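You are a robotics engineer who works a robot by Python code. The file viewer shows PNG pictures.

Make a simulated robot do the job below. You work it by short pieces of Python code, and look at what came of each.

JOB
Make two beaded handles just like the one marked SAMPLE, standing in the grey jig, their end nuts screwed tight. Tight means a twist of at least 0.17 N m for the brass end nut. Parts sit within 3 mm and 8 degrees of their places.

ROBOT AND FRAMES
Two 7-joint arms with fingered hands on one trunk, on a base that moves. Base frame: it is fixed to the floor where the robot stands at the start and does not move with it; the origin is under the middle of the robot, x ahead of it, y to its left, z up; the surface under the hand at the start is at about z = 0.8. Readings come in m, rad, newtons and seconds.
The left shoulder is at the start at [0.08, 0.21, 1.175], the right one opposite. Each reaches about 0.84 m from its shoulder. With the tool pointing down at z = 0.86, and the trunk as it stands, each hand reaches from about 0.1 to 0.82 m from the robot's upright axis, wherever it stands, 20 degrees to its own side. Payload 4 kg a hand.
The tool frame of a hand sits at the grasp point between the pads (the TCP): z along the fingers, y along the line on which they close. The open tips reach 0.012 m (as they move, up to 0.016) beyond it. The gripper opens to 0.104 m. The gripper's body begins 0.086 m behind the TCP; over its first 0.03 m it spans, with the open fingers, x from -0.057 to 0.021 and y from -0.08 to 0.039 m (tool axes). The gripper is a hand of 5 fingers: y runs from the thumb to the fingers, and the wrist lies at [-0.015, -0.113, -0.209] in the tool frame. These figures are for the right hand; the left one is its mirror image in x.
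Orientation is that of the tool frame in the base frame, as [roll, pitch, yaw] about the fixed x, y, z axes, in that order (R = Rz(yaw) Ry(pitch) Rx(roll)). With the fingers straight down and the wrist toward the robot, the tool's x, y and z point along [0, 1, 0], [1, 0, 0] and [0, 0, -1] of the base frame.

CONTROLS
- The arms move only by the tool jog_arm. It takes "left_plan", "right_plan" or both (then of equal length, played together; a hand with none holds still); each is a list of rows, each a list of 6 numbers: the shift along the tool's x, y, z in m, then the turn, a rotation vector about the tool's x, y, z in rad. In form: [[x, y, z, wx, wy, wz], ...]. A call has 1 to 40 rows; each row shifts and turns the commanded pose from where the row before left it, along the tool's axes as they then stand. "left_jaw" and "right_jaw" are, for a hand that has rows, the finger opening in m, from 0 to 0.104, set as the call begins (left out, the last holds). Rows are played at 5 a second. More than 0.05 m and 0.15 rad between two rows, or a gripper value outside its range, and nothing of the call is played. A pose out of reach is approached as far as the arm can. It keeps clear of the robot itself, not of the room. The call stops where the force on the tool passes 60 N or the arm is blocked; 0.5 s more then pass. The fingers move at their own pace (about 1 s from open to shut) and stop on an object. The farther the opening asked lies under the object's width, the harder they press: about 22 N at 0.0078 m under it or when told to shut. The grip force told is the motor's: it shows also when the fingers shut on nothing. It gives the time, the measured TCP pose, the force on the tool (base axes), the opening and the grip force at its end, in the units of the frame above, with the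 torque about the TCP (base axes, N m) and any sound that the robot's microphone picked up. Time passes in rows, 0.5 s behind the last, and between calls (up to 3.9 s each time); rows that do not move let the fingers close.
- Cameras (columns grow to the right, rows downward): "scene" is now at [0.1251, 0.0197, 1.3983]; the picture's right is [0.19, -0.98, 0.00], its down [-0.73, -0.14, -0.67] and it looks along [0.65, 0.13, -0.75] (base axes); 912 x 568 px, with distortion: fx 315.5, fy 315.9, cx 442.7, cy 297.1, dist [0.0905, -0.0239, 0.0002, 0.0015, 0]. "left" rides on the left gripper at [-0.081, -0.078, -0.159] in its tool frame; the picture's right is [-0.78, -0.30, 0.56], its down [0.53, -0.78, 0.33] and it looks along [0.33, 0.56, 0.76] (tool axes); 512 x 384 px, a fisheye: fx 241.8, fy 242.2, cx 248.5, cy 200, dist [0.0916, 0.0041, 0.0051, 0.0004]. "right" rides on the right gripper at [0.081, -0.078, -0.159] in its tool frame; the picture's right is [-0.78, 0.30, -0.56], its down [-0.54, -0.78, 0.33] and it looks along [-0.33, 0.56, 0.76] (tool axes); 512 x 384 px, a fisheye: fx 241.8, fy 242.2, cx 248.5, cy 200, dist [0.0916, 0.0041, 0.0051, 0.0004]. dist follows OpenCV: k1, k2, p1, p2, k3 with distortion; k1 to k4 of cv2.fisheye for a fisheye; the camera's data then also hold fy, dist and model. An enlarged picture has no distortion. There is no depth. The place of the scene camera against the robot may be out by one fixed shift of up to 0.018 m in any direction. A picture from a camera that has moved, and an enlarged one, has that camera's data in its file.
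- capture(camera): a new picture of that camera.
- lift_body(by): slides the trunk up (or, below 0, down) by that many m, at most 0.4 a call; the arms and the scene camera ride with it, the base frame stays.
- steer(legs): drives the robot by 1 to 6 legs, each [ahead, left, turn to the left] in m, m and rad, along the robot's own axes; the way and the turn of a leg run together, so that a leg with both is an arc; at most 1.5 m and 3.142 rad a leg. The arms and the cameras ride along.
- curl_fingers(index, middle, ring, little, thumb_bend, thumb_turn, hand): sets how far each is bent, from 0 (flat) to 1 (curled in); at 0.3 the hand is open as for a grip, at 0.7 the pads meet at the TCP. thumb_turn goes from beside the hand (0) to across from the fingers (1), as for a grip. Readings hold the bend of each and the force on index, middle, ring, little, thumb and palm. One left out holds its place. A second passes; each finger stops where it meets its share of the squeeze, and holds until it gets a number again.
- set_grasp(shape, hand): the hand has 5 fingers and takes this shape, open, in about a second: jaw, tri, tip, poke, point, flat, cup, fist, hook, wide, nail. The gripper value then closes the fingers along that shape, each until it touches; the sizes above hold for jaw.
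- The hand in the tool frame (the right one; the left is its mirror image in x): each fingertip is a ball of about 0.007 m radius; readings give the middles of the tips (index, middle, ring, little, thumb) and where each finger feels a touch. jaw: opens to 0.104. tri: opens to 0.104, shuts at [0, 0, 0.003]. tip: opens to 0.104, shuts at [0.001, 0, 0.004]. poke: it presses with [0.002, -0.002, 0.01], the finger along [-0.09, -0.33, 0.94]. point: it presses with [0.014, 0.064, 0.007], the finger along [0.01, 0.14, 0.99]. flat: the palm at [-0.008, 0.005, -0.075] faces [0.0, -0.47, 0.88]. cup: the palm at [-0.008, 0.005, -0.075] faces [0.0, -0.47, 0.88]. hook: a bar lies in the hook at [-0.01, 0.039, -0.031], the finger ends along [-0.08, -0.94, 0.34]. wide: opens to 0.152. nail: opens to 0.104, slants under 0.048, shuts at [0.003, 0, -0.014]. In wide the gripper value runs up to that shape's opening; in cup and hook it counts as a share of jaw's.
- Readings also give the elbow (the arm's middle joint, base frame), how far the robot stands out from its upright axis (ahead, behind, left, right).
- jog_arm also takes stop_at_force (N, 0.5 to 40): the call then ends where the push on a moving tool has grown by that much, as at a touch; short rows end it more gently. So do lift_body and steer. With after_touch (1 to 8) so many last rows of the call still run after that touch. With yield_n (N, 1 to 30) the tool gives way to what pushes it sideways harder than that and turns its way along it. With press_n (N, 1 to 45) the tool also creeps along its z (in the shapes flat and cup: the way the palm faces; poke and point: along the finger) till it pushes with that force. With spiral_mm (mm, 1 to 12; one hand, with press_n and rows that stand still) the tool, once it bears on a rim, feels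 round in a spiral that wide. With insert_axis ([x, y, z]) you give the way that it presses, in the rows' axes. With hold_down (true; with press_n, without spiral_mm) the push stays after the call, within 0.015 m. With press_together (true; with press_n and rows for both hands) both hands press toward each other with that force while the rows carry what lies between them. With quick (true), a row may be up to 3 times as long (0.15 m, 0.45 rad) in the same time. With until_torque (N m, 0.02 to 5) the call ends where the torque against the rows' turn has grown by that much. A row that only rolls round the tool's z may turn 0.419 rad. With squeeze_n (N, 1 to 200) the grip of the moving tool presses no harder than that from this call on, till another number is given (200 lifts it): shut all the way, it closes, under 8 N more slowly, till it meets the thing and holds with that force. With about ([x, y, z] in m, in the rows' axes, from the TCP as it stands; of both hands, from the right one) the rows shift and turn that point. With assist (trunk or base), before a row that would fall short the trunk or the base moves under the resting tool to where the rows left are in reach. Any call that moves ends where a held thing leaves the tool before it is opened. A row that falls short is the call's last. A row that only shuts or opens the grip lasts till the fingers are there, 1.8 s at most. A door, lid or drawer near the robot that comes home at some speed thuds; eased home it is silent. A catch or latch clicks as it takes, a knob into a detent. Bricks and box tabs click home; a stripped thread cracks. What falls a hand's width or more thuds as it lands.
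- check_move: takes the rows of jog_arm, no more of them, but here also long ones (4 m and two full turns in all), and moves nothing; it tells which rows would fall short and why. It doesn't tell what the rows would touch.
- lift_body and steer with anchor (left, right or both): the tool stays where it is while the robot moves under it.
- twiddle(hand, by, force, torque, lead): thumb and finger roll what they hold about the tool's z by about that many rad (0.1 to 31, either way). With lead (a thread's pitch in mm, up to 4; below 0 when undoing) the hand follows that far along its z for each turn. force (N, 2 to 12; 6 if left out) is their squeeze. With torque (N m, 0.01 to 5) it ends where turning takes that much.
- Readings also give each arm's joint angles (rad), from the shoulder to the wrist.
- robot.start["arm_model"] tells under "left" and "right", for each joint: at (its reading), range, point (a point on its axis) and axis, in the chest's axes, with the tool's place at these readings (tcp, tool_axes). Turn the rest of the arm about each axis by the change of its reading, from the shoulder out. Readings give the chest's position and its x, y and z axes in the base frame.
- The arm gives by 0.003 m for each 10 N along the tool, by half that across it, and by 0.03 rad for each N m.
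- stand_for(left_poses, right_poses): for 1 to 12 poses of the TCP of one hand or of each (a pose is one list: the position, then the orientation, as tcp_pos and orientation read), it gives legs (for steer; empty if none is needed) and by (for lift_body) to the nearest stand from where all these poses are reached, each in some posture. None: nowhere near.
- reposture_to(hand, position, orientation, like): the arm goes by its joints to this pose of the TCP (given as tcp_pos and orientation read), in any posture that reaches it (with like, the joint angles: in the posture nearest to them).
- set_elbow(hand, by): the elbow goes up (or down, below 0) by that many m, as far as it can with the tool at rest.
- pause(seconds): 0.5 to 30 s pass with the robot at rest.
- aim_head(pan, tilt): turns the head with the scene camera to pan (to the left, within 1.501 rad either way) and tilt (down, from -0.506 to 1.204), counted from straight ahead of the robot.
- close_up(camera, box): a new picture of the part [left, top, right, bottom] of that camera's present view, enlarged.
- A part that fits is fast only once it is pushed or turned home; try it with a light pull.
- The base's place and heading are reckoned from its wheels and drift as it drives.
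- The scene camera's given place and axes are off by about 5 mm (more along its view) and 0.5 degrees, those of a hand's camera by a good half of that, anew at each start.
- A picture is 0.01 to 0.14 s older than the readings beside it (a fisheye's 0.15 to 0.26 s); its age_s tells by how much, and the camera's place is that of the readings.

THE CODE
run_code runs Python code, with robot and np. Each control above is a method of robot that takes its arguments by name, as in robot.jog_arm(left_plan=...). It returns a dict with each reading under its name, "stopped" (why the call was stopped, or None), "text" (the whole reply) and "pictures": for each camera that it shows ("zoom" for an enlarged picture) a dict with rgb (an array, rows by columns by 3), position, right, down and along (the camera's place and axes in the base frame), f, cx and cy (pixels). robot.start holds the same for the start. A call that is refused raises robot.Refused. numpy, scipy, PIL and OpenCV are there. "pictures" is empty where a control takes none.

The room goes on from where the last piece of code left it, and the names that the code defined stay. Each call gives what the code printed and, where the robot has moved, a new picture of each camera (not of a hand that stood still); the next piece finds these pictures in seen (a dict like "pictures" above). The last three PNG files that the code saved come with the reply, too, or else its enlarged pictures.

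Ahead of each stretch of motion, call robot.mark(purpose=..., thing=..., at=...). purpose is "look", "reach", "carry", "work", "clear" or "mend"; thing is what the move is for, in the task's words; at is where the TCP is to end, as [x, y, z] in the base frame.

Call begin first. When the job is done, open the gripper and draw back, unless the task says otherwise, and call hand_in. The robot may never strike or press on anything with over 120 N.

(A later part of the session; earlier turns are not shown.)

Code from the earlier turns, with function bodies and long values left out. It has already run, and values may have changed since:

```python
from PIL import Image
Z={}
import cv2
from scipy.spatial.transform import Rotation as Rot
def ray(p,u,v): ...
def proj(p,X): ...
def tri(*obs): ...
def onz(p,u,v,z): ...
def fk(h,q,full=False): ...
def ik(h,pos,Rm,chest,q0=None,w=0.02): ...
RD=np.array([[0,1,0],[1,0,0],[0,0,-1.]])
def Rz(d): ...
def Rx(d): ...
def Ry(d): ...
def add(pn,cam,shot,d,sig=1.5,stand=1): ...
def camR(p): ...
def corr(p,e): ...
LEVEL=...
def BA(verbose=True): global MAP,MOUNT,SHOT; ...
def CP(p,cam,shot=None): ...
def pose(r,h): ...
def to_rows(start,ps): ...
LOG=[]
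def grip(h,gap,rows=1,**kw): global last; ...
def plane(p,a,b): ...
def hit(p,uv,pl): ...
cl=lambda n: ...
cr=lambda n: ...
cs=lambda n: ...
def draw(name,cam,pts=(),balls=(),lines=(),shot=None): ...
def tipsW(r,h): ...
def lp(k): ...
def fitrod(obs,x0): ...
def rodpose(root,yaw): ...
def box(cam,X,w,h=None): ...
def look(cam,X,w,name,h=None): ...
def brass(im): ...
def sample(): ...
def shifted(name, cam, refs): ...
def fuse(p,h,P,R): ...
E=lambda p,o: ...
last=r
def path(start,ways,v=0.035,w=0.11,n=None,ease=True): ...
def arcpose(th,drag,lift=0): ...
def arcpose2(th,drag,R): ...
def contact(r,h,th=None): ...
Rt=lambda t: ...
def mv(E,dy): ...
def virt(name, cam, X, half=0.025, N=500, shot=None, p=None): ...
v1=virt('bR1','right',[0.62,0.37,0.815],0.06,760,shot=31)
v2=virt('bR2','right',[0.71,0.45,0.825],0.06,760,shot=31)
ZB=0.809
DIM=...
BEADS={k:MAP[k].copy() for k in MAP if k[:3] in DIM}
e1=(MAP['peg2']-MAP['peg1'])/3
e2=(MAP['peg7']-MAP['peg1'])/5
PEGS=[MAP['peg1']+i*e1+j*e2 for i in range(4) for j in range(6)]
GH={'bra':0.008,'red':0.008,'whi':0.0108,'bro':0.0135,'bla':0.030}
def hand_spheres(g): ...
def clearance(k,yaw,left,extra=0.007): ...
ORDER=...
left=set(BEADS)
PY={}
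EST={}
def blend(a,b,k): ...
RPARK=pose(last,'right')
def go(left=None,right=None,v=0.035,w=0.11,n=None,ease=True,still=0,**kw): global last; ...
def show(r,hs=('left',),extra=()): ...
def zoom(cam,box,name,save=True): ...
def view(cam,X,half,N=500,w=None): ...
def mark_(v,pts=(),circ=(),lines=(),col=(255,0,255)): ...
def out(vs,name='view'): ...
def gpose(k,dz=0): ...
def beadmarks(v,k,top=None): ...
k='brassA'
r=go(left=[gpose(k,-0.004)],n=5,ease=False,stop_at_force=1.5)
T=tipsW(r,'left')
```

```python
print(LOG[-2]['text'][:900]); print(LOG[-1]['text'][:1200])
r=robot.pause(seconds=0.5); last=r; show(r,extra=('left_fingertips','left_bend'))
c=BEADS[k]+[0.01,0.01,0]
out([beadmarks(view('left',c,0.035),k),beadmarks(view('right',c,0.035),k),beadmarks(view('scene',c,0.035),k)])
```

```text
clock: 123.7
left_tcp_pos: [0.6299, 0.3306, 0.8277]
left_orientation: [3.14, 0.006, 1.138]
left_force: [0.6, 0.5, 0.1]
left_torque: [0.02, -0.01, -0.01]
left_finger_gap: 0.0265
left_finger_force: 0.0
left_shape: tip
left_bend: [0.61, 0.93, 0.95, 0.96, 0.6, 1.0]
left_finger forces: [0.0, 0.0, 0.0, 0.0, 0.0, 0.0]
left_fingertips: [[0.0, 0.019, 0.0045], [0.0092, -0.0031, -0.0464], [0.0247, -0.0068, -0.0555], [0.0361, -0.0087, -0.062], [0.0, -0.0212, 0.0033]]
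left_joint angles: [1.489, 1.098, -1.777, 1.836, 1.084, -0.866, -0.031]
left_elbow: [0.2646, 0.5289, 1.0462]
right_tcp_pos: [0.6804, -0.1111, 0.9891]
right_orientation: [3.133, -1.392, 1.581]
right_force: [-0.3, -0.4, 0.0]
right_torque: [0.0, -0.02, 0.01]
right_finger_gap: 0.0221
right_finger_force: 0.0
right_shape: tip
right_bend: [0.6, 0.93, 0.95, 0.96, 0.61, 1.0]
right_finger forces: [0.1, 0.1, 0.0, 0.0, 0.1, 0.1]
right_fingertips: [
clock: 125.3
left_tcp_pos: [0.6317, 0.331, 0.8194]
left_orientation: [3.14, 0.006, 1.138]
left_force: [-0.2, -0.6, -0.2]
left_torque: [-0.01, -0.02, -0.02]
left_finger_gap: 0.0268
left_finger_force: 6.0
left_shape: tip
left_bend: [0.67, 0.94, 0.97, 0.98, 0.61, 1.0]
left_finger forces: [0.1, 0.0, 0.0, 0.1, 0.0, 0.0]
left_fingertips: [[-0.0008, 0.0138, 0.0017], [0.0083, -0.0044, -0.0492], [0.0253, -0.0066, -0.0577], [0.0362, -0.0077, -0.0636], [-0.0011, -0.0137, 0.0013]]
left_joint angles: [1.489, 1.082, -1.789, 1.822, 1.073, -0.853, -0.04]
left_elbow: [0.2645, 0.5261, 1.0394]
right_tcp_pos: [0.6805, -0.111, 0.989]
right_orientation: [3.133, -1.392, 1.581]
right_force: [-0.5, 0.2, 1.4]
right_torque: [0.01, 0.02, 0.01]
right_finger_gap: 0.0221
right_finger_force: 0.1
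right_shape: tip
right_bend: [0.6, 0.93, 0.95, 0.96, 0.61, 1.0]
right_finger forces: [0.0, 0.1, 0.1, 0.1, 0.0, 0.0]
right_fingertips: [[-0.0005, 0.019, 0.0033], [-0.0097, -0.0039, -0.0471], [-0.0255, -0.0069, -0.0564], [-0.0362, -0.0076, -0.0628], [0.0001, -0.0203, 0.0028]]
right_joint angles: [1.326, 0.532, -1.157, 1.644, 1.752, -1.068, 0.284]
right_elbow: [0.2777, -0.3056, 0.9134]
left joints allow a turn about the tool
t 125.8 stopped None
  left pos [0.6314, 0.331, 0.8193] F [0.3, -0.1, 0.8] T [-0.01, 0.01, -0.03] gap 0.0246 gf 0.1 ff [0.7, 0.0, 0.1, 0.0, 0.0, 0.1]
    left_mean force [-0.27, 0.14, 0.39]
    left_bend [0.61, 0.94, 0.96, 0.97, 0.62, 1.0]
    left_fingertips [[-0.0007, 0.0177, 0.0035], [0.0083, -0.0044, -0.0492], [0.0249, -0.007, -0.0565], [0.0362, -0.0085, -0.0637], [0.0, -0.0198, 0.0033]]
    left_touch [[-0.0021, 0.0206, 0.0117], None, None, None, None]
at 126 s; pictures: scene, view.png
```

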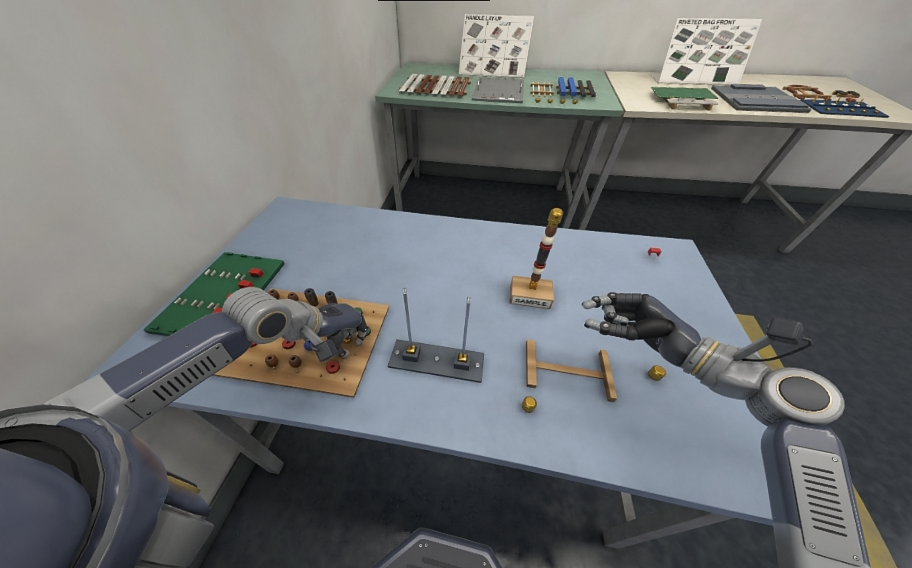

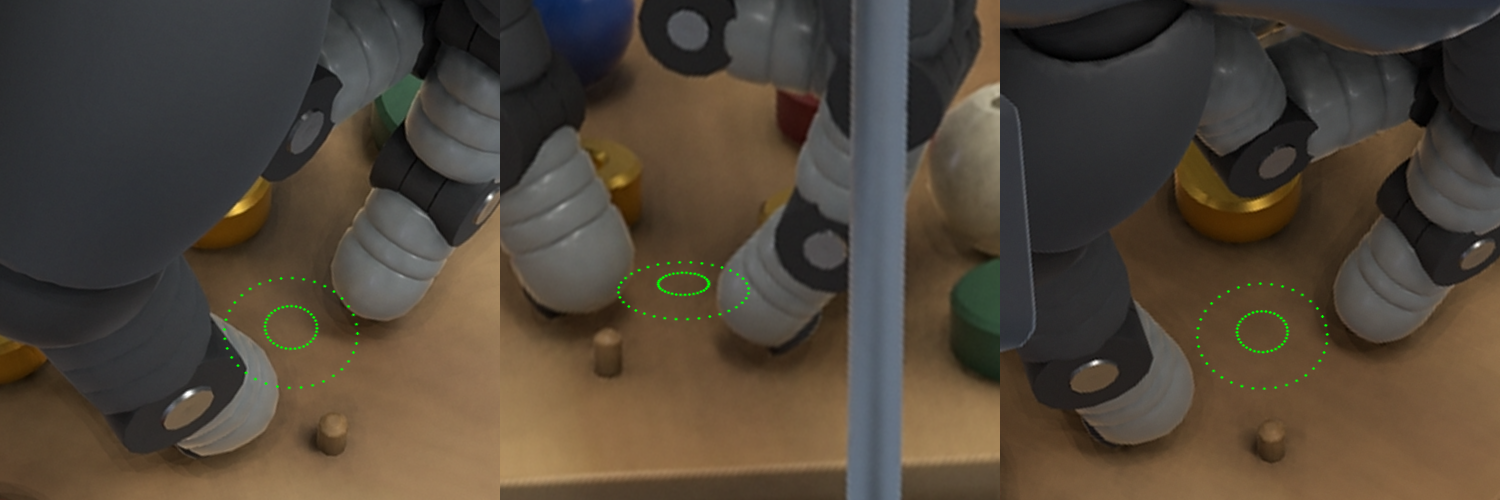

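```python
robot.mark(purpose='mend',thing='brass ring that was nudged aside',at=[0.652,0.352,0.82])
P,R=EST['left']
r=go(left=[(P+[0,0,0.012],R),([0.645,0.345,0.85],R)],v=0.015,still=1)
print(r['left_fingertips'])
c=np.array([0.652,0.352,0.817])
vs=[view('left',c,0.035),view('right',c,0.035),view('scene',c,0.035)]
for v in vs:
    for n in ('brassB','whiteB','green2','redA'): beadmarks(v,n)
out(vs)
```

```text
t 127.4 stopped None
  left pos [0.6465, 0.3466, 0.8503] F [0.3, -0.2, 0.2] T [-0.03, -0.02, 0.01] gap 0.0261 gf 0.0 ff [0.0, 0.0, 0.1, 0.1, 0.0, 0.1]
   err left [1.5 1.6 0.3] [ 0.39  0.02 -0.23] 
[[-0.0002, 0.0198, 0.0039], [0.0077, -0.0039, -0.047], [0.0251, -0.0068, -0.0553], [0.0363, -0.0076, -0.062], [0.0, -0.0198, 0.0033]]
at 127 s; pictures: scene, left, view.png
```

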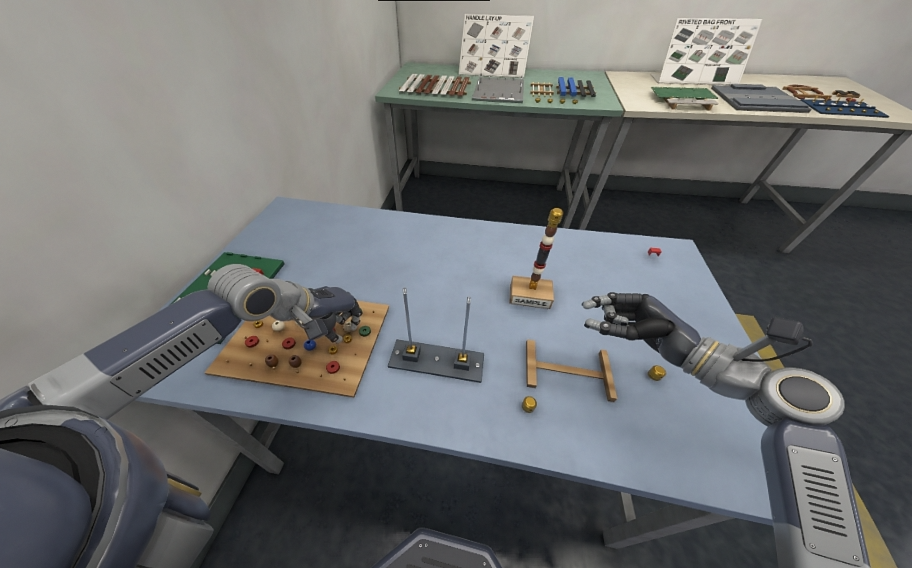

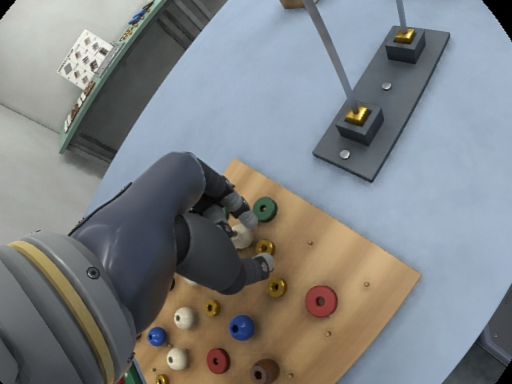

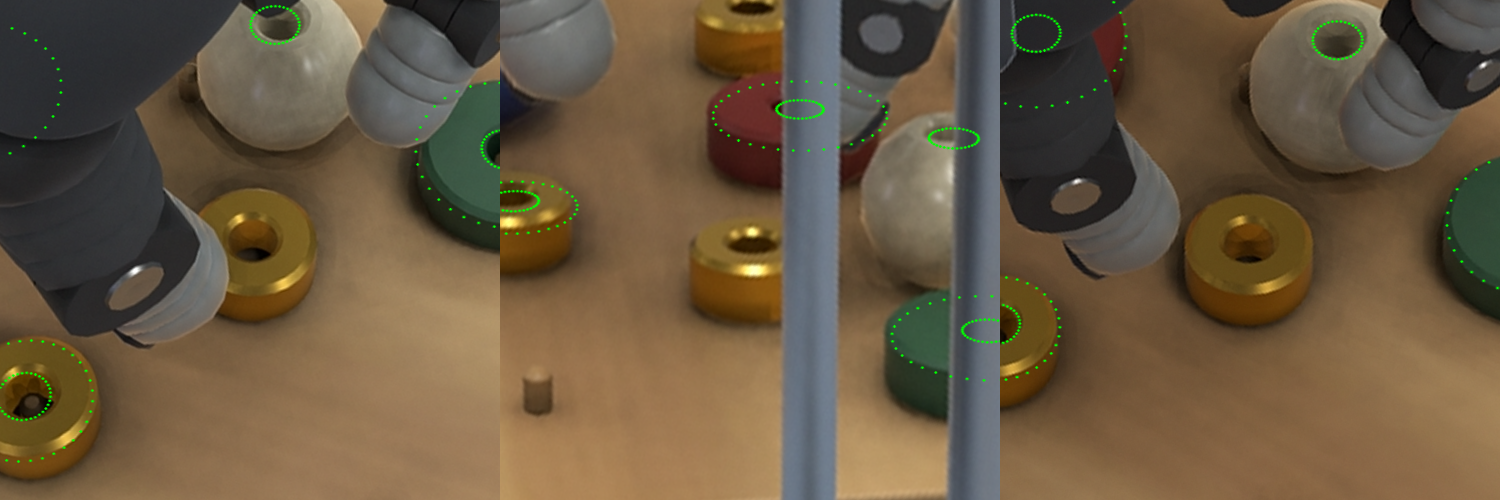

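```python
BEADS['brassA']=np.mean([onz(vs[0],253,236,0.817),onz(vs[2],248,240,0.817)],0); print(BEADS['brassA'],onz(vs[1],255,243,0.817))
GH.update(bra=0.0081,red=0.0081,bla=0.032)
ORDER=['brassB','brownA','whiteB','redB','black2','redA','whiteA','brownB','brassA', 'brassC','brown2','whiteC','redC','black1','redD','whiteD','brown1','brassD']
LEFT=set(BEADS)
def planyaw():
    left=set(LEFT)
    for k in ORDER:
        if k not in left: continue
        cs_=[(clearance(k,y,left),y) for y in range(-70,31,5)]
        best=max(cs_,key=lambda a:min(a[0][0],0.006)*1000-abs(a[1]+10)*0.04)
        PY[k]=best[1]; print(k,best[1],round(best[0][0]*1000,1),best[0][1],end=' | ')
        left.remove(k)
    print()
planyaw()
k='brassB'
robot.mark(purpose='reach',thing='brass ring',at=list(map(float,gpose(k)[0])))
r=go(left=[gpose(k,0.018),gpose(k,0.0)],v=0.012,ease='cos',still=1)
print(r['left_fingertips'])
vs=[beadmarks(view(c,BEADS[k],0.028),k) for c in ('left','right','scene')]; out(vs)
```

```text
[0.6538 0.3529 0.817 ] [0.6529 0.3543 0.817 ]
brassB -5 4.8 brassA | brownA -45 7.3 blue | whiteB -35 4.1 brassA | redB 0 6.5 peg | black2 -40 6.1 whiteA | redA 5 6.5 whiteA | whiteA -40 5.8 whiteC | brownB -15 6.0 peg | brassA -10 5.9 green2 | brassC -5 5.3 peg | brown2 -45 5.4 blue1 | whiteC -15 7.6 black1 | redC -10 18.8 whiteD | black1 -10 33.5 blue1 | redD -10 11.1 brassD | whiteD -25 6.0 peg | brown1 -10 28.3 peg | brassD -20 5.9 peg | 
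t 129.4 stopped None
  left pos [0.6196, 0.3716, 0.8212] F [-0.5, 0.3, 0.4] T [-0.01, -0.01, -0.01] gap 0.0261 gf 0.0 ff [0.0, 0.0, 0.0, 0.1, 0.1, 0.1]
   err left [-0.5 -0.   0.6] [ 0.46 -0.01 -0.37] 
[[-0.0002, 0.0198, 0.0039], [0.0077, -0.0039, -0.047], [0.0251, -0.0068, -0.0553], [0.0363, -0.0076, -0.062], [0.0, -0.0198, 0.0033]]
at 129 s; pictures: scene, left, view.png
```

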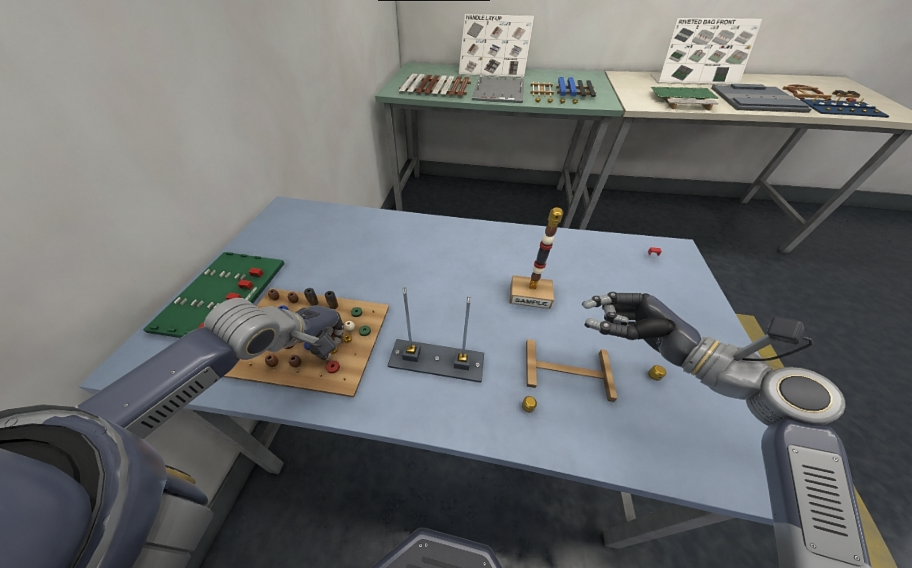

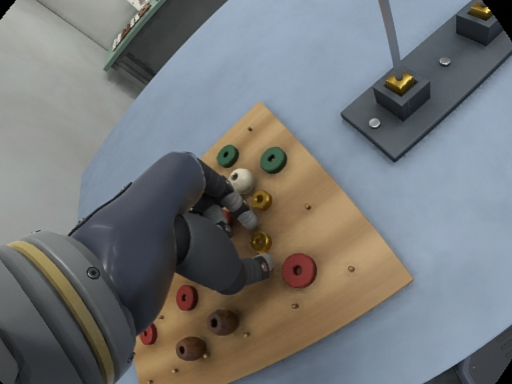

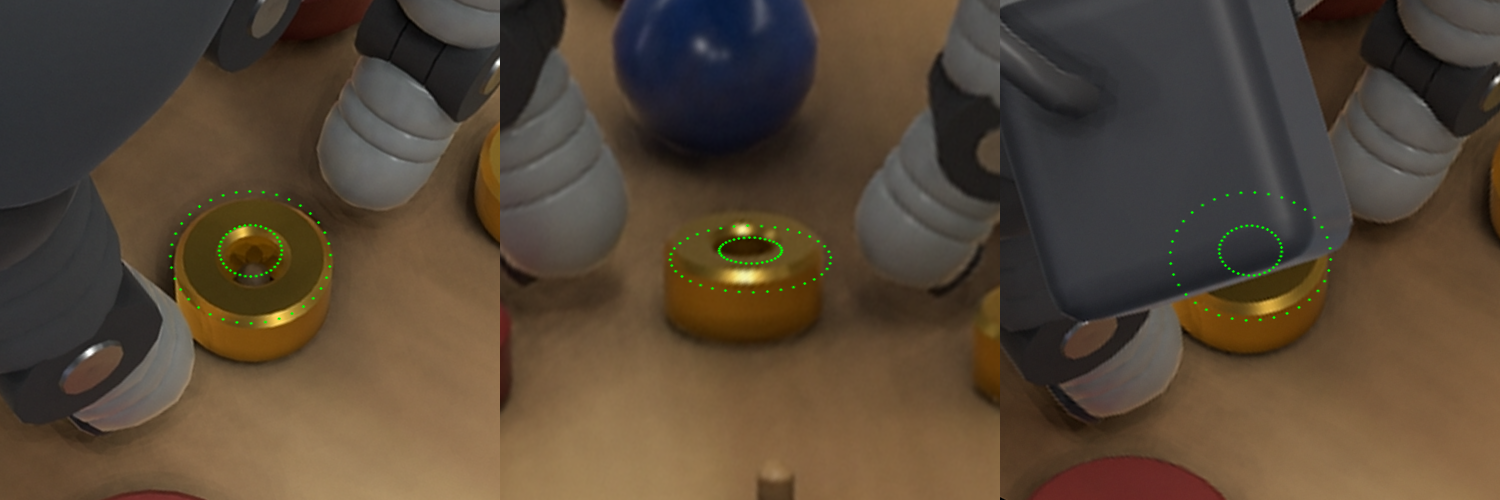

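```python
P,R=EST['left']
r=go(left=[(P+[0,0,-0.0016],R)],n=1,still=6,left_jaw=0.0,squeeze_n=5)
print(r['left_fingertips']); contact(r,'left')
vs=[beadmarks(view(c,BEADS[k],0.028),k) for c in ('left','right')]; out(vs)
```

```text
t 131.1 stopped None
  left pos [0.6196, 0.3714, 0.8197] F [1.6, -0.8, 0.2] T [0.0, 0.01, 0.01] gap 0.0157 gf 4.9 ff [4.7, 0.0, 0.0, 0.0, 4.5, 0.0]
    left_mean force [0.55, 0.04, 0.81]
    left_touch [[0.0003, 0.0081, 0.0038], None, None, None, [-0.0001, -0.0091, 0.0045]]
   err left [-0.4 -0.2  0.5] [ 0.32 -0.01 -0.26] 
[[-0.0005, 0.0144, 0.0034], [0.0085, -0.0045, -0.0539], [0.0255, -0.0072, -0.0619], [0.0357, -0.0083, -0.0683], [0.0002, -0.0147, 0.003]]
offsets [[ 0.8 -6.3  0.4]
 [-0.3  5.6  1.5]]
at 131 s; pictures: scene, left, view.png
```

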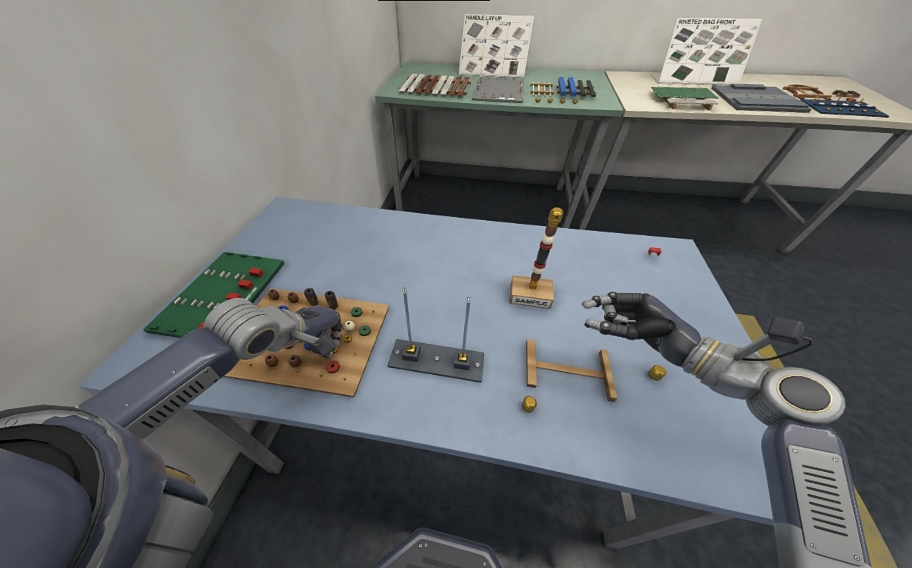

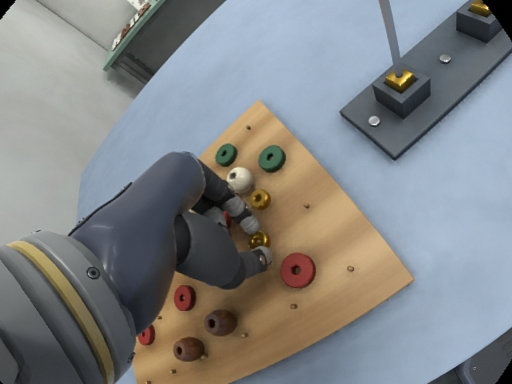

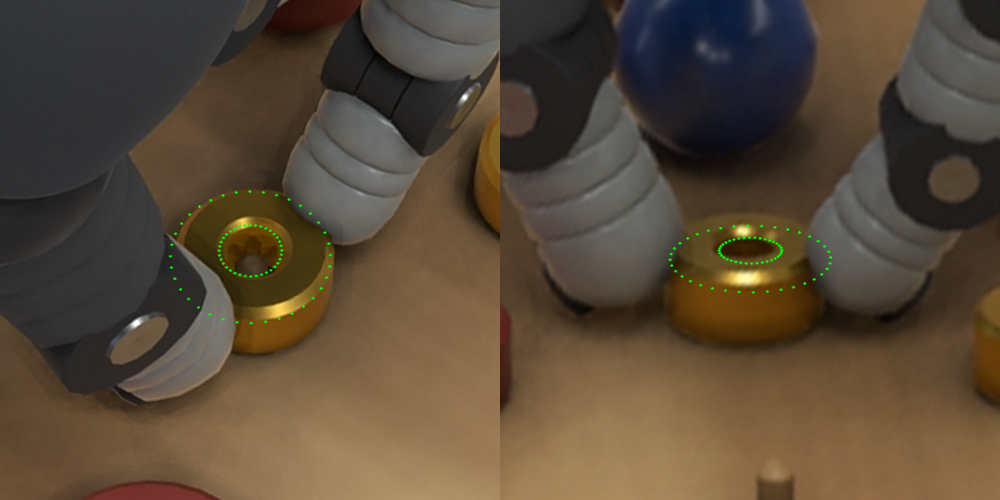

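```python
TIP={1:MAP['tip1'].copy(),2:MAP['tip2'].copy()}
OFF={1:np.zeros(3),2:np.zeros(3)}
HY=-5
def carry(k,i,gap=0.004):
    global BT,HELD
    P,R=EST['left']; h=DIM[k[:3]][1]; HELD=k
    C=last.get('left_touch'); T=np.array(last['left_fingertips'])
    BT=R.T@(BEADS[k]-P); BT[1]=(T[0][1]+T[4][1])/2*0.5+0.5*(-0.0003)    # top centre in the tool frame
    print('bead top in tool',BT*1000)
    Rh=Rz(HY)@RD; top=TIP[i]+OFF[i]+[0,0,gap+h]; end=top-Rh@BT
    robot.mark(purpose='carry',thing={'bra':'brass ring','red':'red disc','whi':'white ball','bro':'brown barrel','bla':'black tube'}[k[:3]]+' onto the '+('left' if i==1 else 'right')+' rod',at=list(map(float,end-[0,0,0.018])))
    yaw0=np.degrees(np.arctan2(R[1,1],R[0,1]))
    zt=end[2]+(0.008 if i==1 else 0.03)
    mid=np.array([0.5*P[0]+0.5*end[0],max(0.285,0.5*P[1]+0.5*0.25),0.6*zt+0.4*P[2]+0.03])
    ws=[(P+[0,0,0.02],R),(P+[0,0,0.06],R),(mid,Rz(0.4*yaw0+0.6*HY)@RD)]
    if i==1: ws+=[(np.array([end[0],0.235,zt]),Rh),(end,Rh)]
    else: ws+=[(np.array([end[0]+0.0,0.245,zt+0.012]),Rh),(np.array([end[0],0.14,zt+0.008]),Rh),(end,Rh)]
    r=go(left=ws,v=0.03,ease='cos',still=2)
    contact(r,'left'); return r
def hoverview(i,half=0.022,N=660):
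    global VS
    P,R=EST['left']; top=P+R@BT; r_,h=DIM[HELD[:3]]
    X=TIP[i]+[0,0,0.004+h/2-0.004]; half=max(half,h/2+0.014)
    VS=[view('left',X,half,N),view('right',X,half,N)]
    for v in VS:
        mark_(v,lines=[(TIP[i]-[0,0,0.012],TIP[i]-[0,0,0.04])],pts=[TIP[i]])
        mark_(v,circ=[(top,0.0035)]+([(top-[0,0,h-0.0005],r_)] if h<0.01 else []),col=(0,255,0))
    out(VS); print('px/mm',N/2/half/1000,'pred top px',[np.round(proj(v,top),1) for v in VS],'tip px',[np.round(proj(v,TIP[i]),1) for v in VS])
LEFT.discard(k)
r=carry(k,1); hoverview(1)
```

```text
bead top in tool [ 0.0909 -0.225   2.3322]
t 132.3 stopped stopped in row 4 (left hand): the held thing left the tool; the commanded pose is now the measured one
  left pos [0.62, 0.3724, 0.8368] F [0.0, 0.9, 0.0] T [0.0, 0.0, -0.01] gap 0.0048 gf 0.0 ff [0.1, 0.0, 0.0, 0.0, 0.1, 0.0]
   err left [ -25.6  169.9 -195. ] [ 0.34 -0.05 -0.32] ODD
no contact
px/mm 15.0 pred top px [array([ 64829.4, -93945.7]), array([-124.1, 1974.7])] tip px [array([330. , 389.6]), array([330., 389.])]
at 132 s; pictures: scene, left, view.png
```

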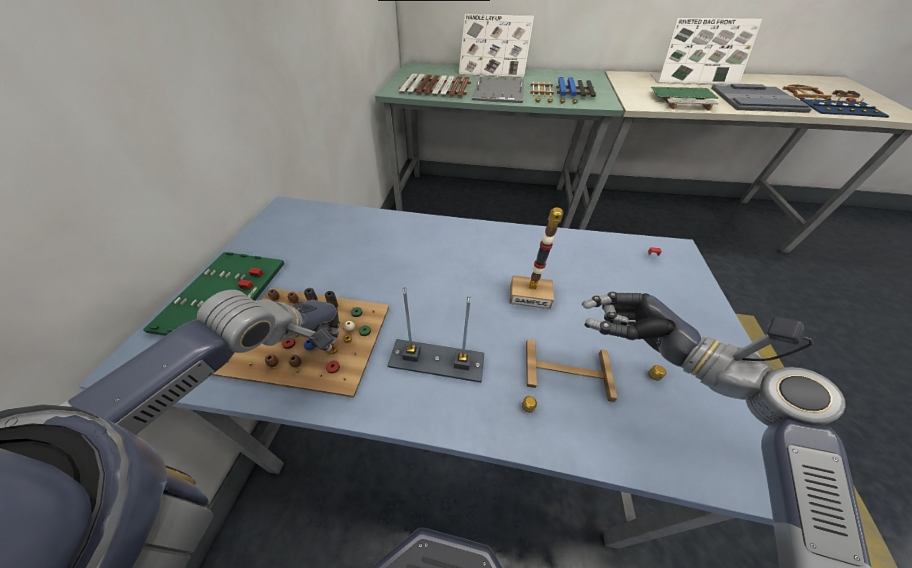

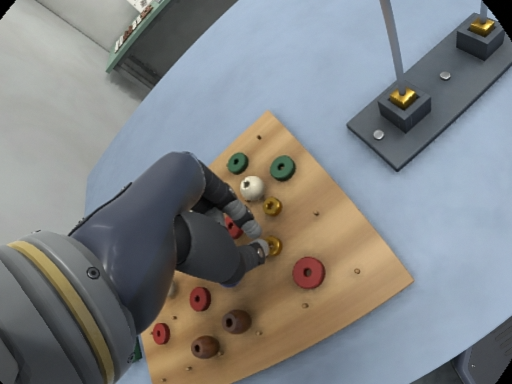

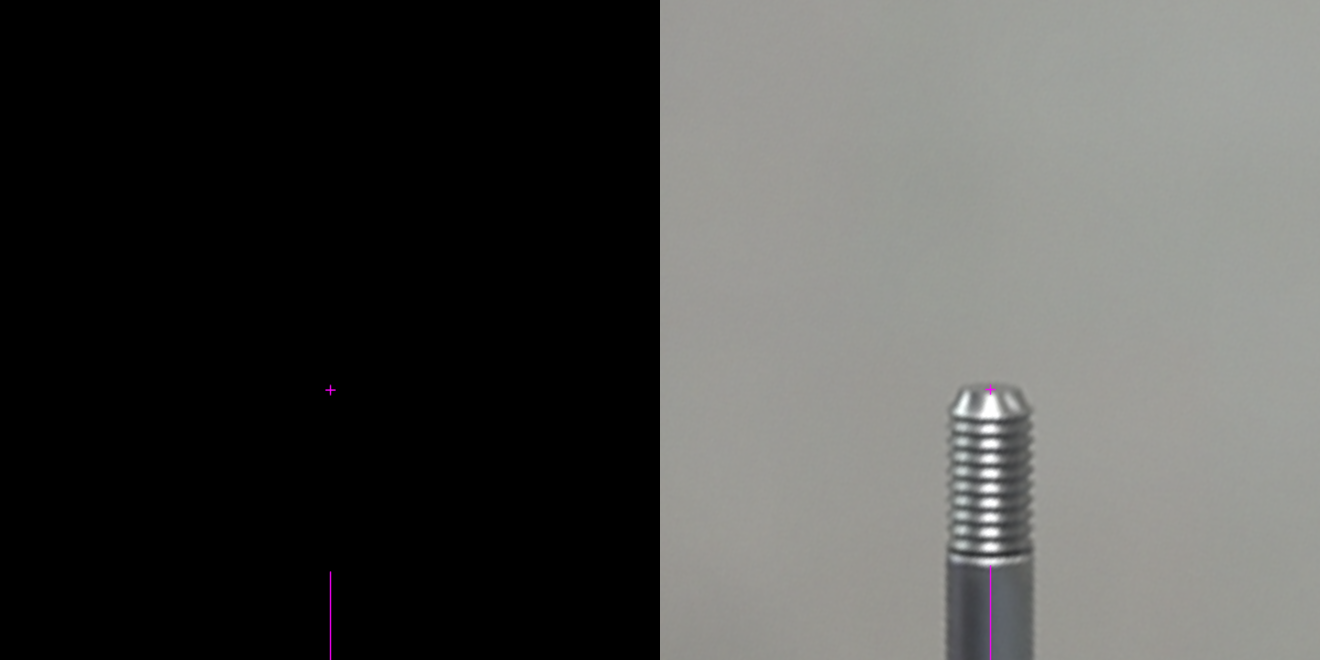

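```python
LEFT.add(k)
robot.mark(purpose='mend',thing='brass ring, take it with the nail pinch',at=[0.62,0.372,0.812])
P,R=EST['left']
r=go(left=[(P+[0,0,0.02],R)],v=0.02)
r=robot.set_grasp(shape='nail',hand='left'); last=r; show(r,extra=('left_fingertips','left_bend'))
r=grip('left',0.028,rows=2)
c=EST['left'][0]-[0,0,0.015]
vs=[beadmarks(view(cam,c,0.045),k) for cam in ('left','right')]
for v in vs:
    for t in (0,4): mark_(v,pts=[tipsW(last,'left')[t]])
out(vs)
```

```text
t 133.2 stopped None
  left pos [0.6204, 0.3719, 0.8562] F [-0.7, -0.5, 0.5] T [0.0, -0.03, -0.01] gap 0.0 gf 4.6 ff [0.0, 0.0, 0.0, 0.1, 0.0, 0.1]
   err left [ 0.4 -0.5 -0.6] [ 0.06 -0.02 -0.17] 
t 134.1 stopped None
  left pos [0.6203, 0.372, 0.856] F [-0.9, 0.3, 0.2] T [0.02, -0.01, 0.0] gap 0.0941 gf 0.1 ff [0.0, 0.0, 0.0, 0.1, 0.1, 0.0]
    left_bend [0.33, 0.94, 0.97, 0.97, 0.33, 0.98]
    left_fingertips [[0.0009, 0.0534, 0.0038], [0.0091, -0.003, -0.0494], [0.0254, -0.0069, -0.0583], [0.0361, -0.0075, -0.062], [0.0001, -0.0566, 0.0028]]
t 136.4 stopped None
  left pos [0.6203, 0.372, 0.856] F [0.1, 0.2, 0.1] T [-0.01, 0.0, -0.04] gap 0.0277 gf 0.1 ff [0.0, 0.0, 0.1, 0.1, 0.0, 0.0]
    left_mean force [-0.13, 0.07, 0.05]
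    left_fingertips [[-0.0026, 0.0212, -0.0134], [0.0086, -0.0032, -0.0474], [0.0241, -0.0074, -0.0543], [0.0369, -0.0078, -0.0621], [-0.0025, -0.0225, -0.0147]]
at 136 s; pictures: scene, left, view.png
```

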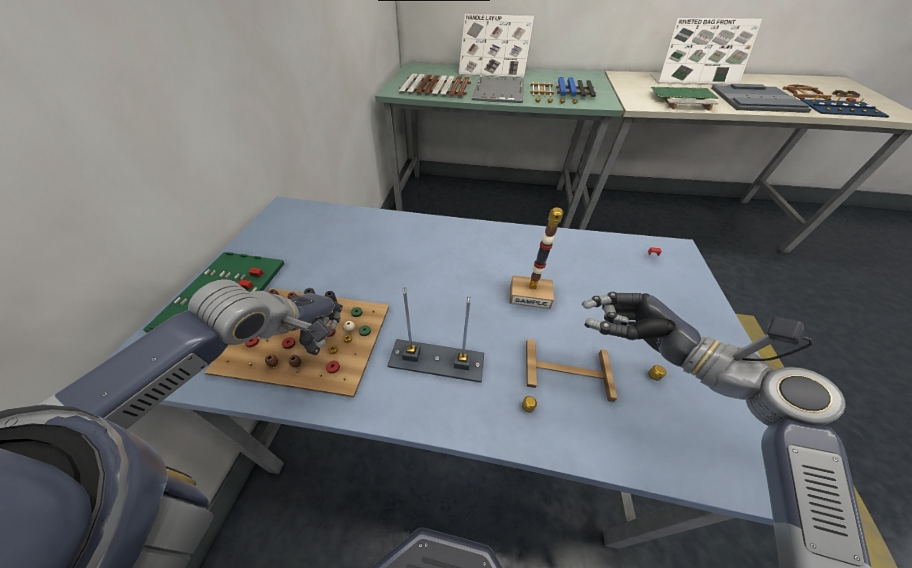

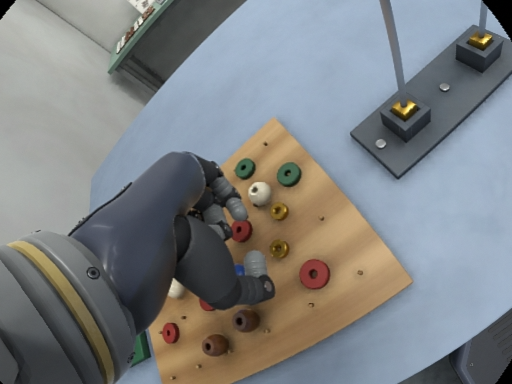

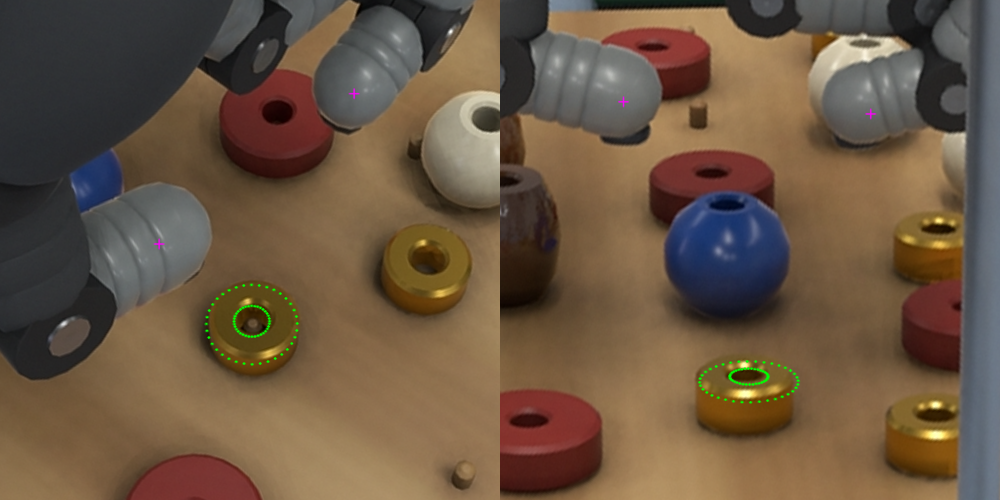

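```python
def nail_spheres(g):
    a=g/2+0.0085; b=g/2+0.0072
    S=[([-.0025,-a,-.0147],.009),([-.0025,-a-.008,-.0165],.009),([-.0025,-a-.016,-.0185],.009),([-.0025,-a-.024,-.021],.0105),([-.002,-a-.029,-.033],.0105),
       ([-.0026,b,-.0134],.008),([-.0026,b+.008,-.016],.008),([-.0026,b+.017,-.019],.009),([-.003,b+.022,-.03],.009),([-.003,b+.027,-.04],.01),
       ([.017,.027,-.031],.009),([.014,.014,-.031],.008),([.012,.002,-.032],.008),([.035,.022,-.037],.009),([.03,0,-.039],.008),([.052,.018,-.045],.009)]
    return np.array([s[0] for s in S]),np.array([s[1] for s in S])
def nclear(k,yaw,left,extra=0.007):
    r,h=DIM[k[:3]]; R=Rz(yaw)@RD; P=np.r_[BEADS[k][:2],ZB+0.0085]-R@[-0.0025,-0.0006,-0.014]; best=(1,None)
    ob=[(n,BEADS[n][:2],DIM[n[:3]][0],ZB+DIM[n[:3]][1]) for n in left if n!=k]+[('peg',p[:2],0.002,p[2]) for p in PEGS if np.linalg.norm(p[:2]-BEADS[k][:2])>r]
    for g in (2*r-0.002,2*r+extra):
        C,rad=nail_spheres(g); W=P+C@R.T
        for n,c,ro,top in ob:
            if n[:3] in ('whi','blu'): dd=np.linalg.norm(W-np.r_[c,ZB+0.0104],axis=1)-0.012-rad
            else: dd=np.hypot(np.maximum(np.linalg.norm(W[:,:2]-c,axis=1)-ro,0),np.maximum(W[:,2]-top,0))-rad
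            if dd.min()<best[0]: best=(dd.min(),n)
    return best
left=set(LEFT)
for kk in ORDER:
    if kk[:3] in ('bra','red'):
        for k2 in sorted(left):
            if k2[:3]==kk[:3]:
                cs_=sorted([(nclear(k2,y,left),y) for y in range(-100,46,5)],key=lambda a:-a[0][0])
                print('*' if k2==kk else ' ',k2,[(y,round(c[0]*1000,1),c[1]) for c,y in cs_[:3]])
        print()
    left.discard(kk)
```

```text
brassA [(-75, np.float64(-0.4), 'green2'), (-80, np.float64(-1.3), 'redA'), (-70, np.float64(-2.5), 'green2')]
* brassB [(-60, np.float64(1.9), 'blue'), (-55, np.float64(0.9), 'brassA'), (-5, np.float64(-0.3), 'brassA')]
  brassC [(-60, np.float64(-2.2), 'redA'), (-55, np.float64(-2.9), 'peg'), (-50, np.float64(-3.7), 'peg')]
  brassD [(-60, np.float64(3.5), 'blue1'), (-65, np.float64(2.8), 'whiteD'), (-25, np.float64(2.1), 'blue1')]

  redA [(10, np.float64(1.0), 'whiteA'), (5, np.float64(0.3), 'whiteA'), (-50, np.float64(-0.9), 'peg')]
* redB [(-90, np.float64(10.4), 'peg'), (-85, np.float64(9.1), 'peg'), (-95, np.float64(7.8), 'peg')]
  redC [(-55, np.float64(3.9), 'brassC'), (25, np.float64(3.8), 'brownB'), (-60, np.float64(3.0), 'blue')]
  redD [(-10, np.float64(4.5), 'peg'), (-15, np.float64(2.6), 'peg'), (-5, np.float64(2.5), 'brassD')]

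* redA [(10, np.float64(1.0), 'whiteA'), (5, np.float64(0.3), 'whiteA'), (-50, np.float64(-0.9), 'peg')]
  redC [(-55, np.float64(3.9), 'brassC'), (25, np.float64(3.8), 'brownB'), (-60, np.float64(3.0), 'blue')]
  redD [(-10, np.float64(4.5), 'peg'), (-15, np.float64(2.6), 'peg'), (-5, np.float64(2.5), 'brassD')]

* brassA [(5, np.float64(9.7), 'peg'), (-100, np.float64(8.5), 'green2'), (-95, np.float64(8.5), 'green2')]
  brassC [(-10, np.float64(3.0), 'redC'), (-75, np.float64(2.8), 'whiteC'), (-70, np.float64(1.4), 'peg')]
  brassD [(-60, np.float64(3.5), 'blue1'), (-65, np.float64(2.8), 'whiteD'), (-25, np.float64(2.1), 'blue1')]

* brassC [(-10, np.float64(3.0), 'redC'), (-75, np.float64(2.8), 'whiteC'), (-70, np.float64(1.4), 'peg')]
  brassD [(-60, np.float64(3.5), 'blue1'), (-65, np.float64(2.8), 'whiteD'), (-25, np.float64(2.1), 'blue1')]

* redC [(-45, np.float64(12.1), 'whiteD'), (-40, np.float64(11.8), 'whiteD'), (-35, np.float64(11.5), 'whiteD')]
  redD [(-10, np.float64(4.5), 'peg'), (-15, np.float64(2.6), 'peg'), (-5, np.float64(2.5), 'brassD')]

* redD [(-10, np.float64(4.5), 'peg'), (-15, np.float64(2.6), 'peg'), (-5, np.float64(2.5), 'brassD')]

* brassD [(-85, np.float64(6.7), 'blue1'), (-80, np.float64(6.3), 'blue1'), (-75, np.float64(6.1), 'blue1')]
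at 136 s; pictures: none, as the robot has not moved
```

```python
NP=np.array([-0.0025,-0.0003,-0.014])
def npose(k,yaw,dz=0):
    R=Rz(yaw)@RD; return np.r_[BEADS[k][:2],ZB+0.0075+dz]-R@NP,R
print([(y,round(nclear(k,y,LEFT)[0]*1000,1)) for y in (-64,-62,-60,-58,-56)])
yk=-60
r=go(left=[npose(k,-45,0.03),npose(k,yk,0.018),npose(k,yk,0.004)],v=0.012,left_jaw=0.0245,still=1)
print(r['left_fingertips'])
vs=[beadmarks(view(cam,BEADS[k],0.04),k) for cam in ('left','right','scene')]
for v in vs:
    for t in (0,4): mark_(v,pts=[tipsW(last,'left')[t]])
out(vs)
```

```text
[(-64, np.float64(-1.1)), (-62, np.float64(0.4)), (-60, np.float64(1.9)), (-58, np.float64(2.4)), (-56, np.float64(1.4))]
t 139.2 stopped None
  left pos [0.6234, 0.3738, 0.8065] F [0.6, 0.8, -0.2] T [-0.02, -0.01, -0.02] gap 0.0241 gf 0.1 ff [0.0, 0.0, 0.0, 0.1, 0.0, 0.0]
   err left [1.3 1.1 0. ] [ 0.08  0.05 -0.03] 
[[-0.0024, 0.0198, -0.0138], [0.0086, -0.0032, -0.0474], [0.025, -0.0067, -0.0551], [0.0366, -0.0076, -0.0616], [-0.0021, -0.02, -0.0152]]
at 139 s; pictures: scene, left, view.png
```

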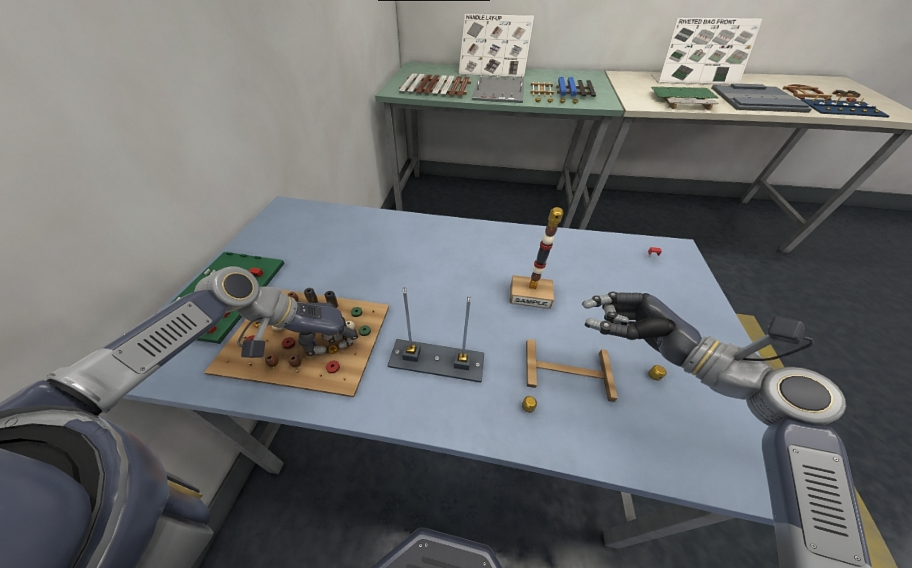

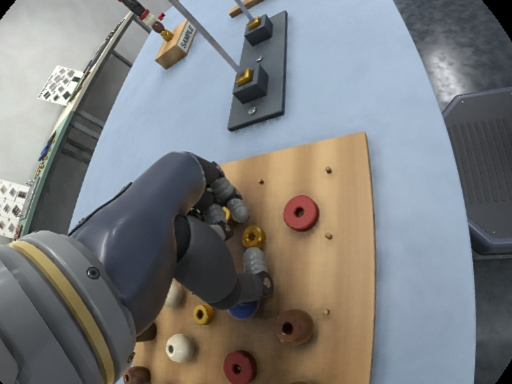

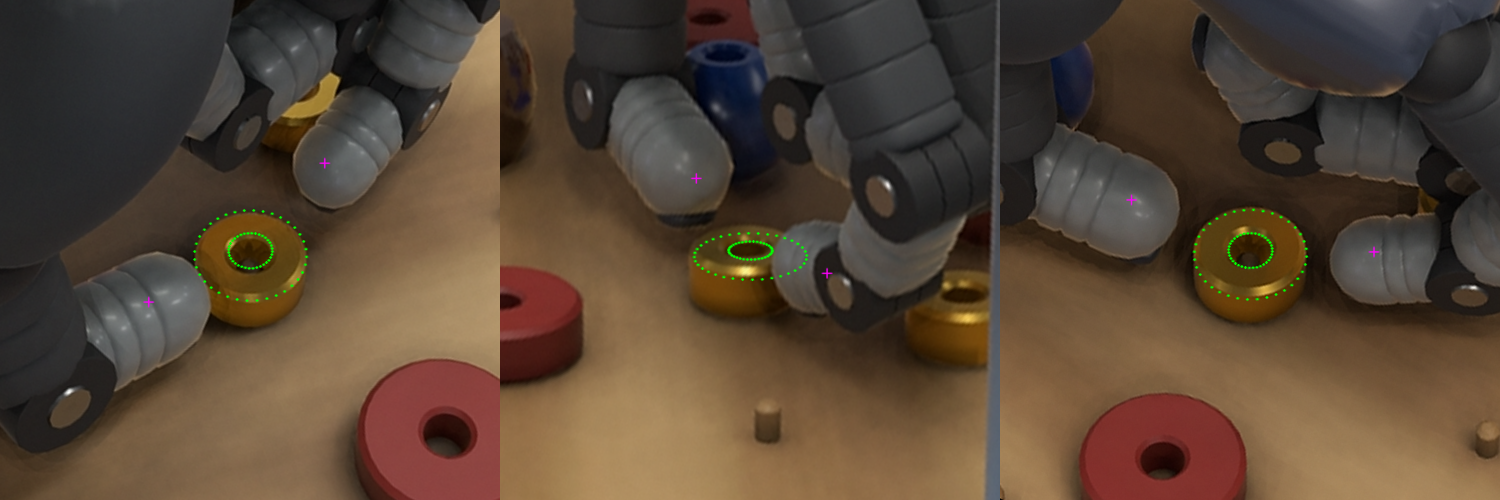

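```python
def still(h,rows=1,**kw):
    global last
    r=robot.jog_arm(**{h+'_plan':[[0.]*6]*rows},**kw); last=r; LOG.append(r); show(r,(h,),extra=(h+'_fingertips',))
    if 'press_n' in kw: EST[h]=(np.r_[EST[h][0][:2],r[h+'_tcp_pos'][2]],EST[h][1])
    return r
r=still('left',2,press_n=3)
r=still('left',4,press_n=3,left_jaw=0.0,squeeze_n=5); contact(r,'left')
vs0=[beadmarks(view(cam,BEADS[k],0.025),k) for cam in ('left','right','scene')]; out(vs0,'before')
P,R=EST['left']
r=go(left=[(P+[0,0,0.012],R)],n=4,ease=False,still=1); contact(r,'left'); print(r['left_fingertips'])
vs=[beadmarks(view(cam,BEADS[k]+[0,0,0.006],0.025),k) for cam in ('left','right','scene')]; out(vs)
```

```text
t 139.8 stopped None
  left pos [0.6225, 0.372, 0.8043] F [0.4, -0.7, 0.9] T [-0.01, -0.01, 0.0] gap 0.0241 gf 0.1 ff [0.0, 0.1, 0.0, 0.0, 0.0, 0.0]
    left_mean force [0.13, -0.09, 0.03]
    left_fingertips [[-0.0024, 0.0198, -0.0138], [0.0086, -0.0032, -0.0474], [0.025, -0.0067, -0.0551], [0.0366, -0.0076, -0.0616], [-0.0021, -0.02, -0.0152]]
t 141.8 stopped None
  left pos [0.6225, 0.3718, 0.8042] F [0.5, -0.4, 2.3] T [0.01, 0.02, -0.01] gap 0.0116 gf 4.7 ff [5.2, 0.1, 0.0, 0.0, 6.0, 0.0]
    left_mean force [0.04, 0.36, 3.57]
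    left_fingertips [[-0.0045, 0.0125, -0.0135], [0.0087, -0.0028, -0.0557], [0.0258, -0.0068, -0.0637], [0.0366, -0.0054, -0.0695], [-0.0033, -0.0154, -0.0146]]
    left_touch [[-0.0031, 0.008, -0.0098], None, None, None, [-0.0019, -0.0098, -0.0109]]
offsets [[ 1.4 -4.5  3.7]
 [ 1.4  5.6  3.7]]
t 142.9 stopped None
  left pos [0.6237, 0.3732, 0.8147] F [-0.4, -1.2, -0.3] T [-0.02, 0.0, -0.03] gap 0.0113 gf 4.9 ff [4.3, 0.0, 0.0, 0.0, 4.7, 0.0]
    left_touch [[-0.0036, 0.0082, -0.0098], None, None, None, [-0.0016, -0.0102, -0.0078]]
   err left [ 1.2  0.2 -1.5] [ 0.06  0.03 -0.02] 
offsets [[ 0.9 -4.3  3.7]
 [ 1.7  5.2  6.8]]
[[-0.0045, 0.0125, -0.0135], [0.009, -0.0033, -0.0577], [0.0247, -0.0053, -0.0635], [0.0366, -0.0054, -0.0695], [-0.0033, -0.0154, -0.0146]]
at 143 s; pictures: scene, left, before.png, view.png
```

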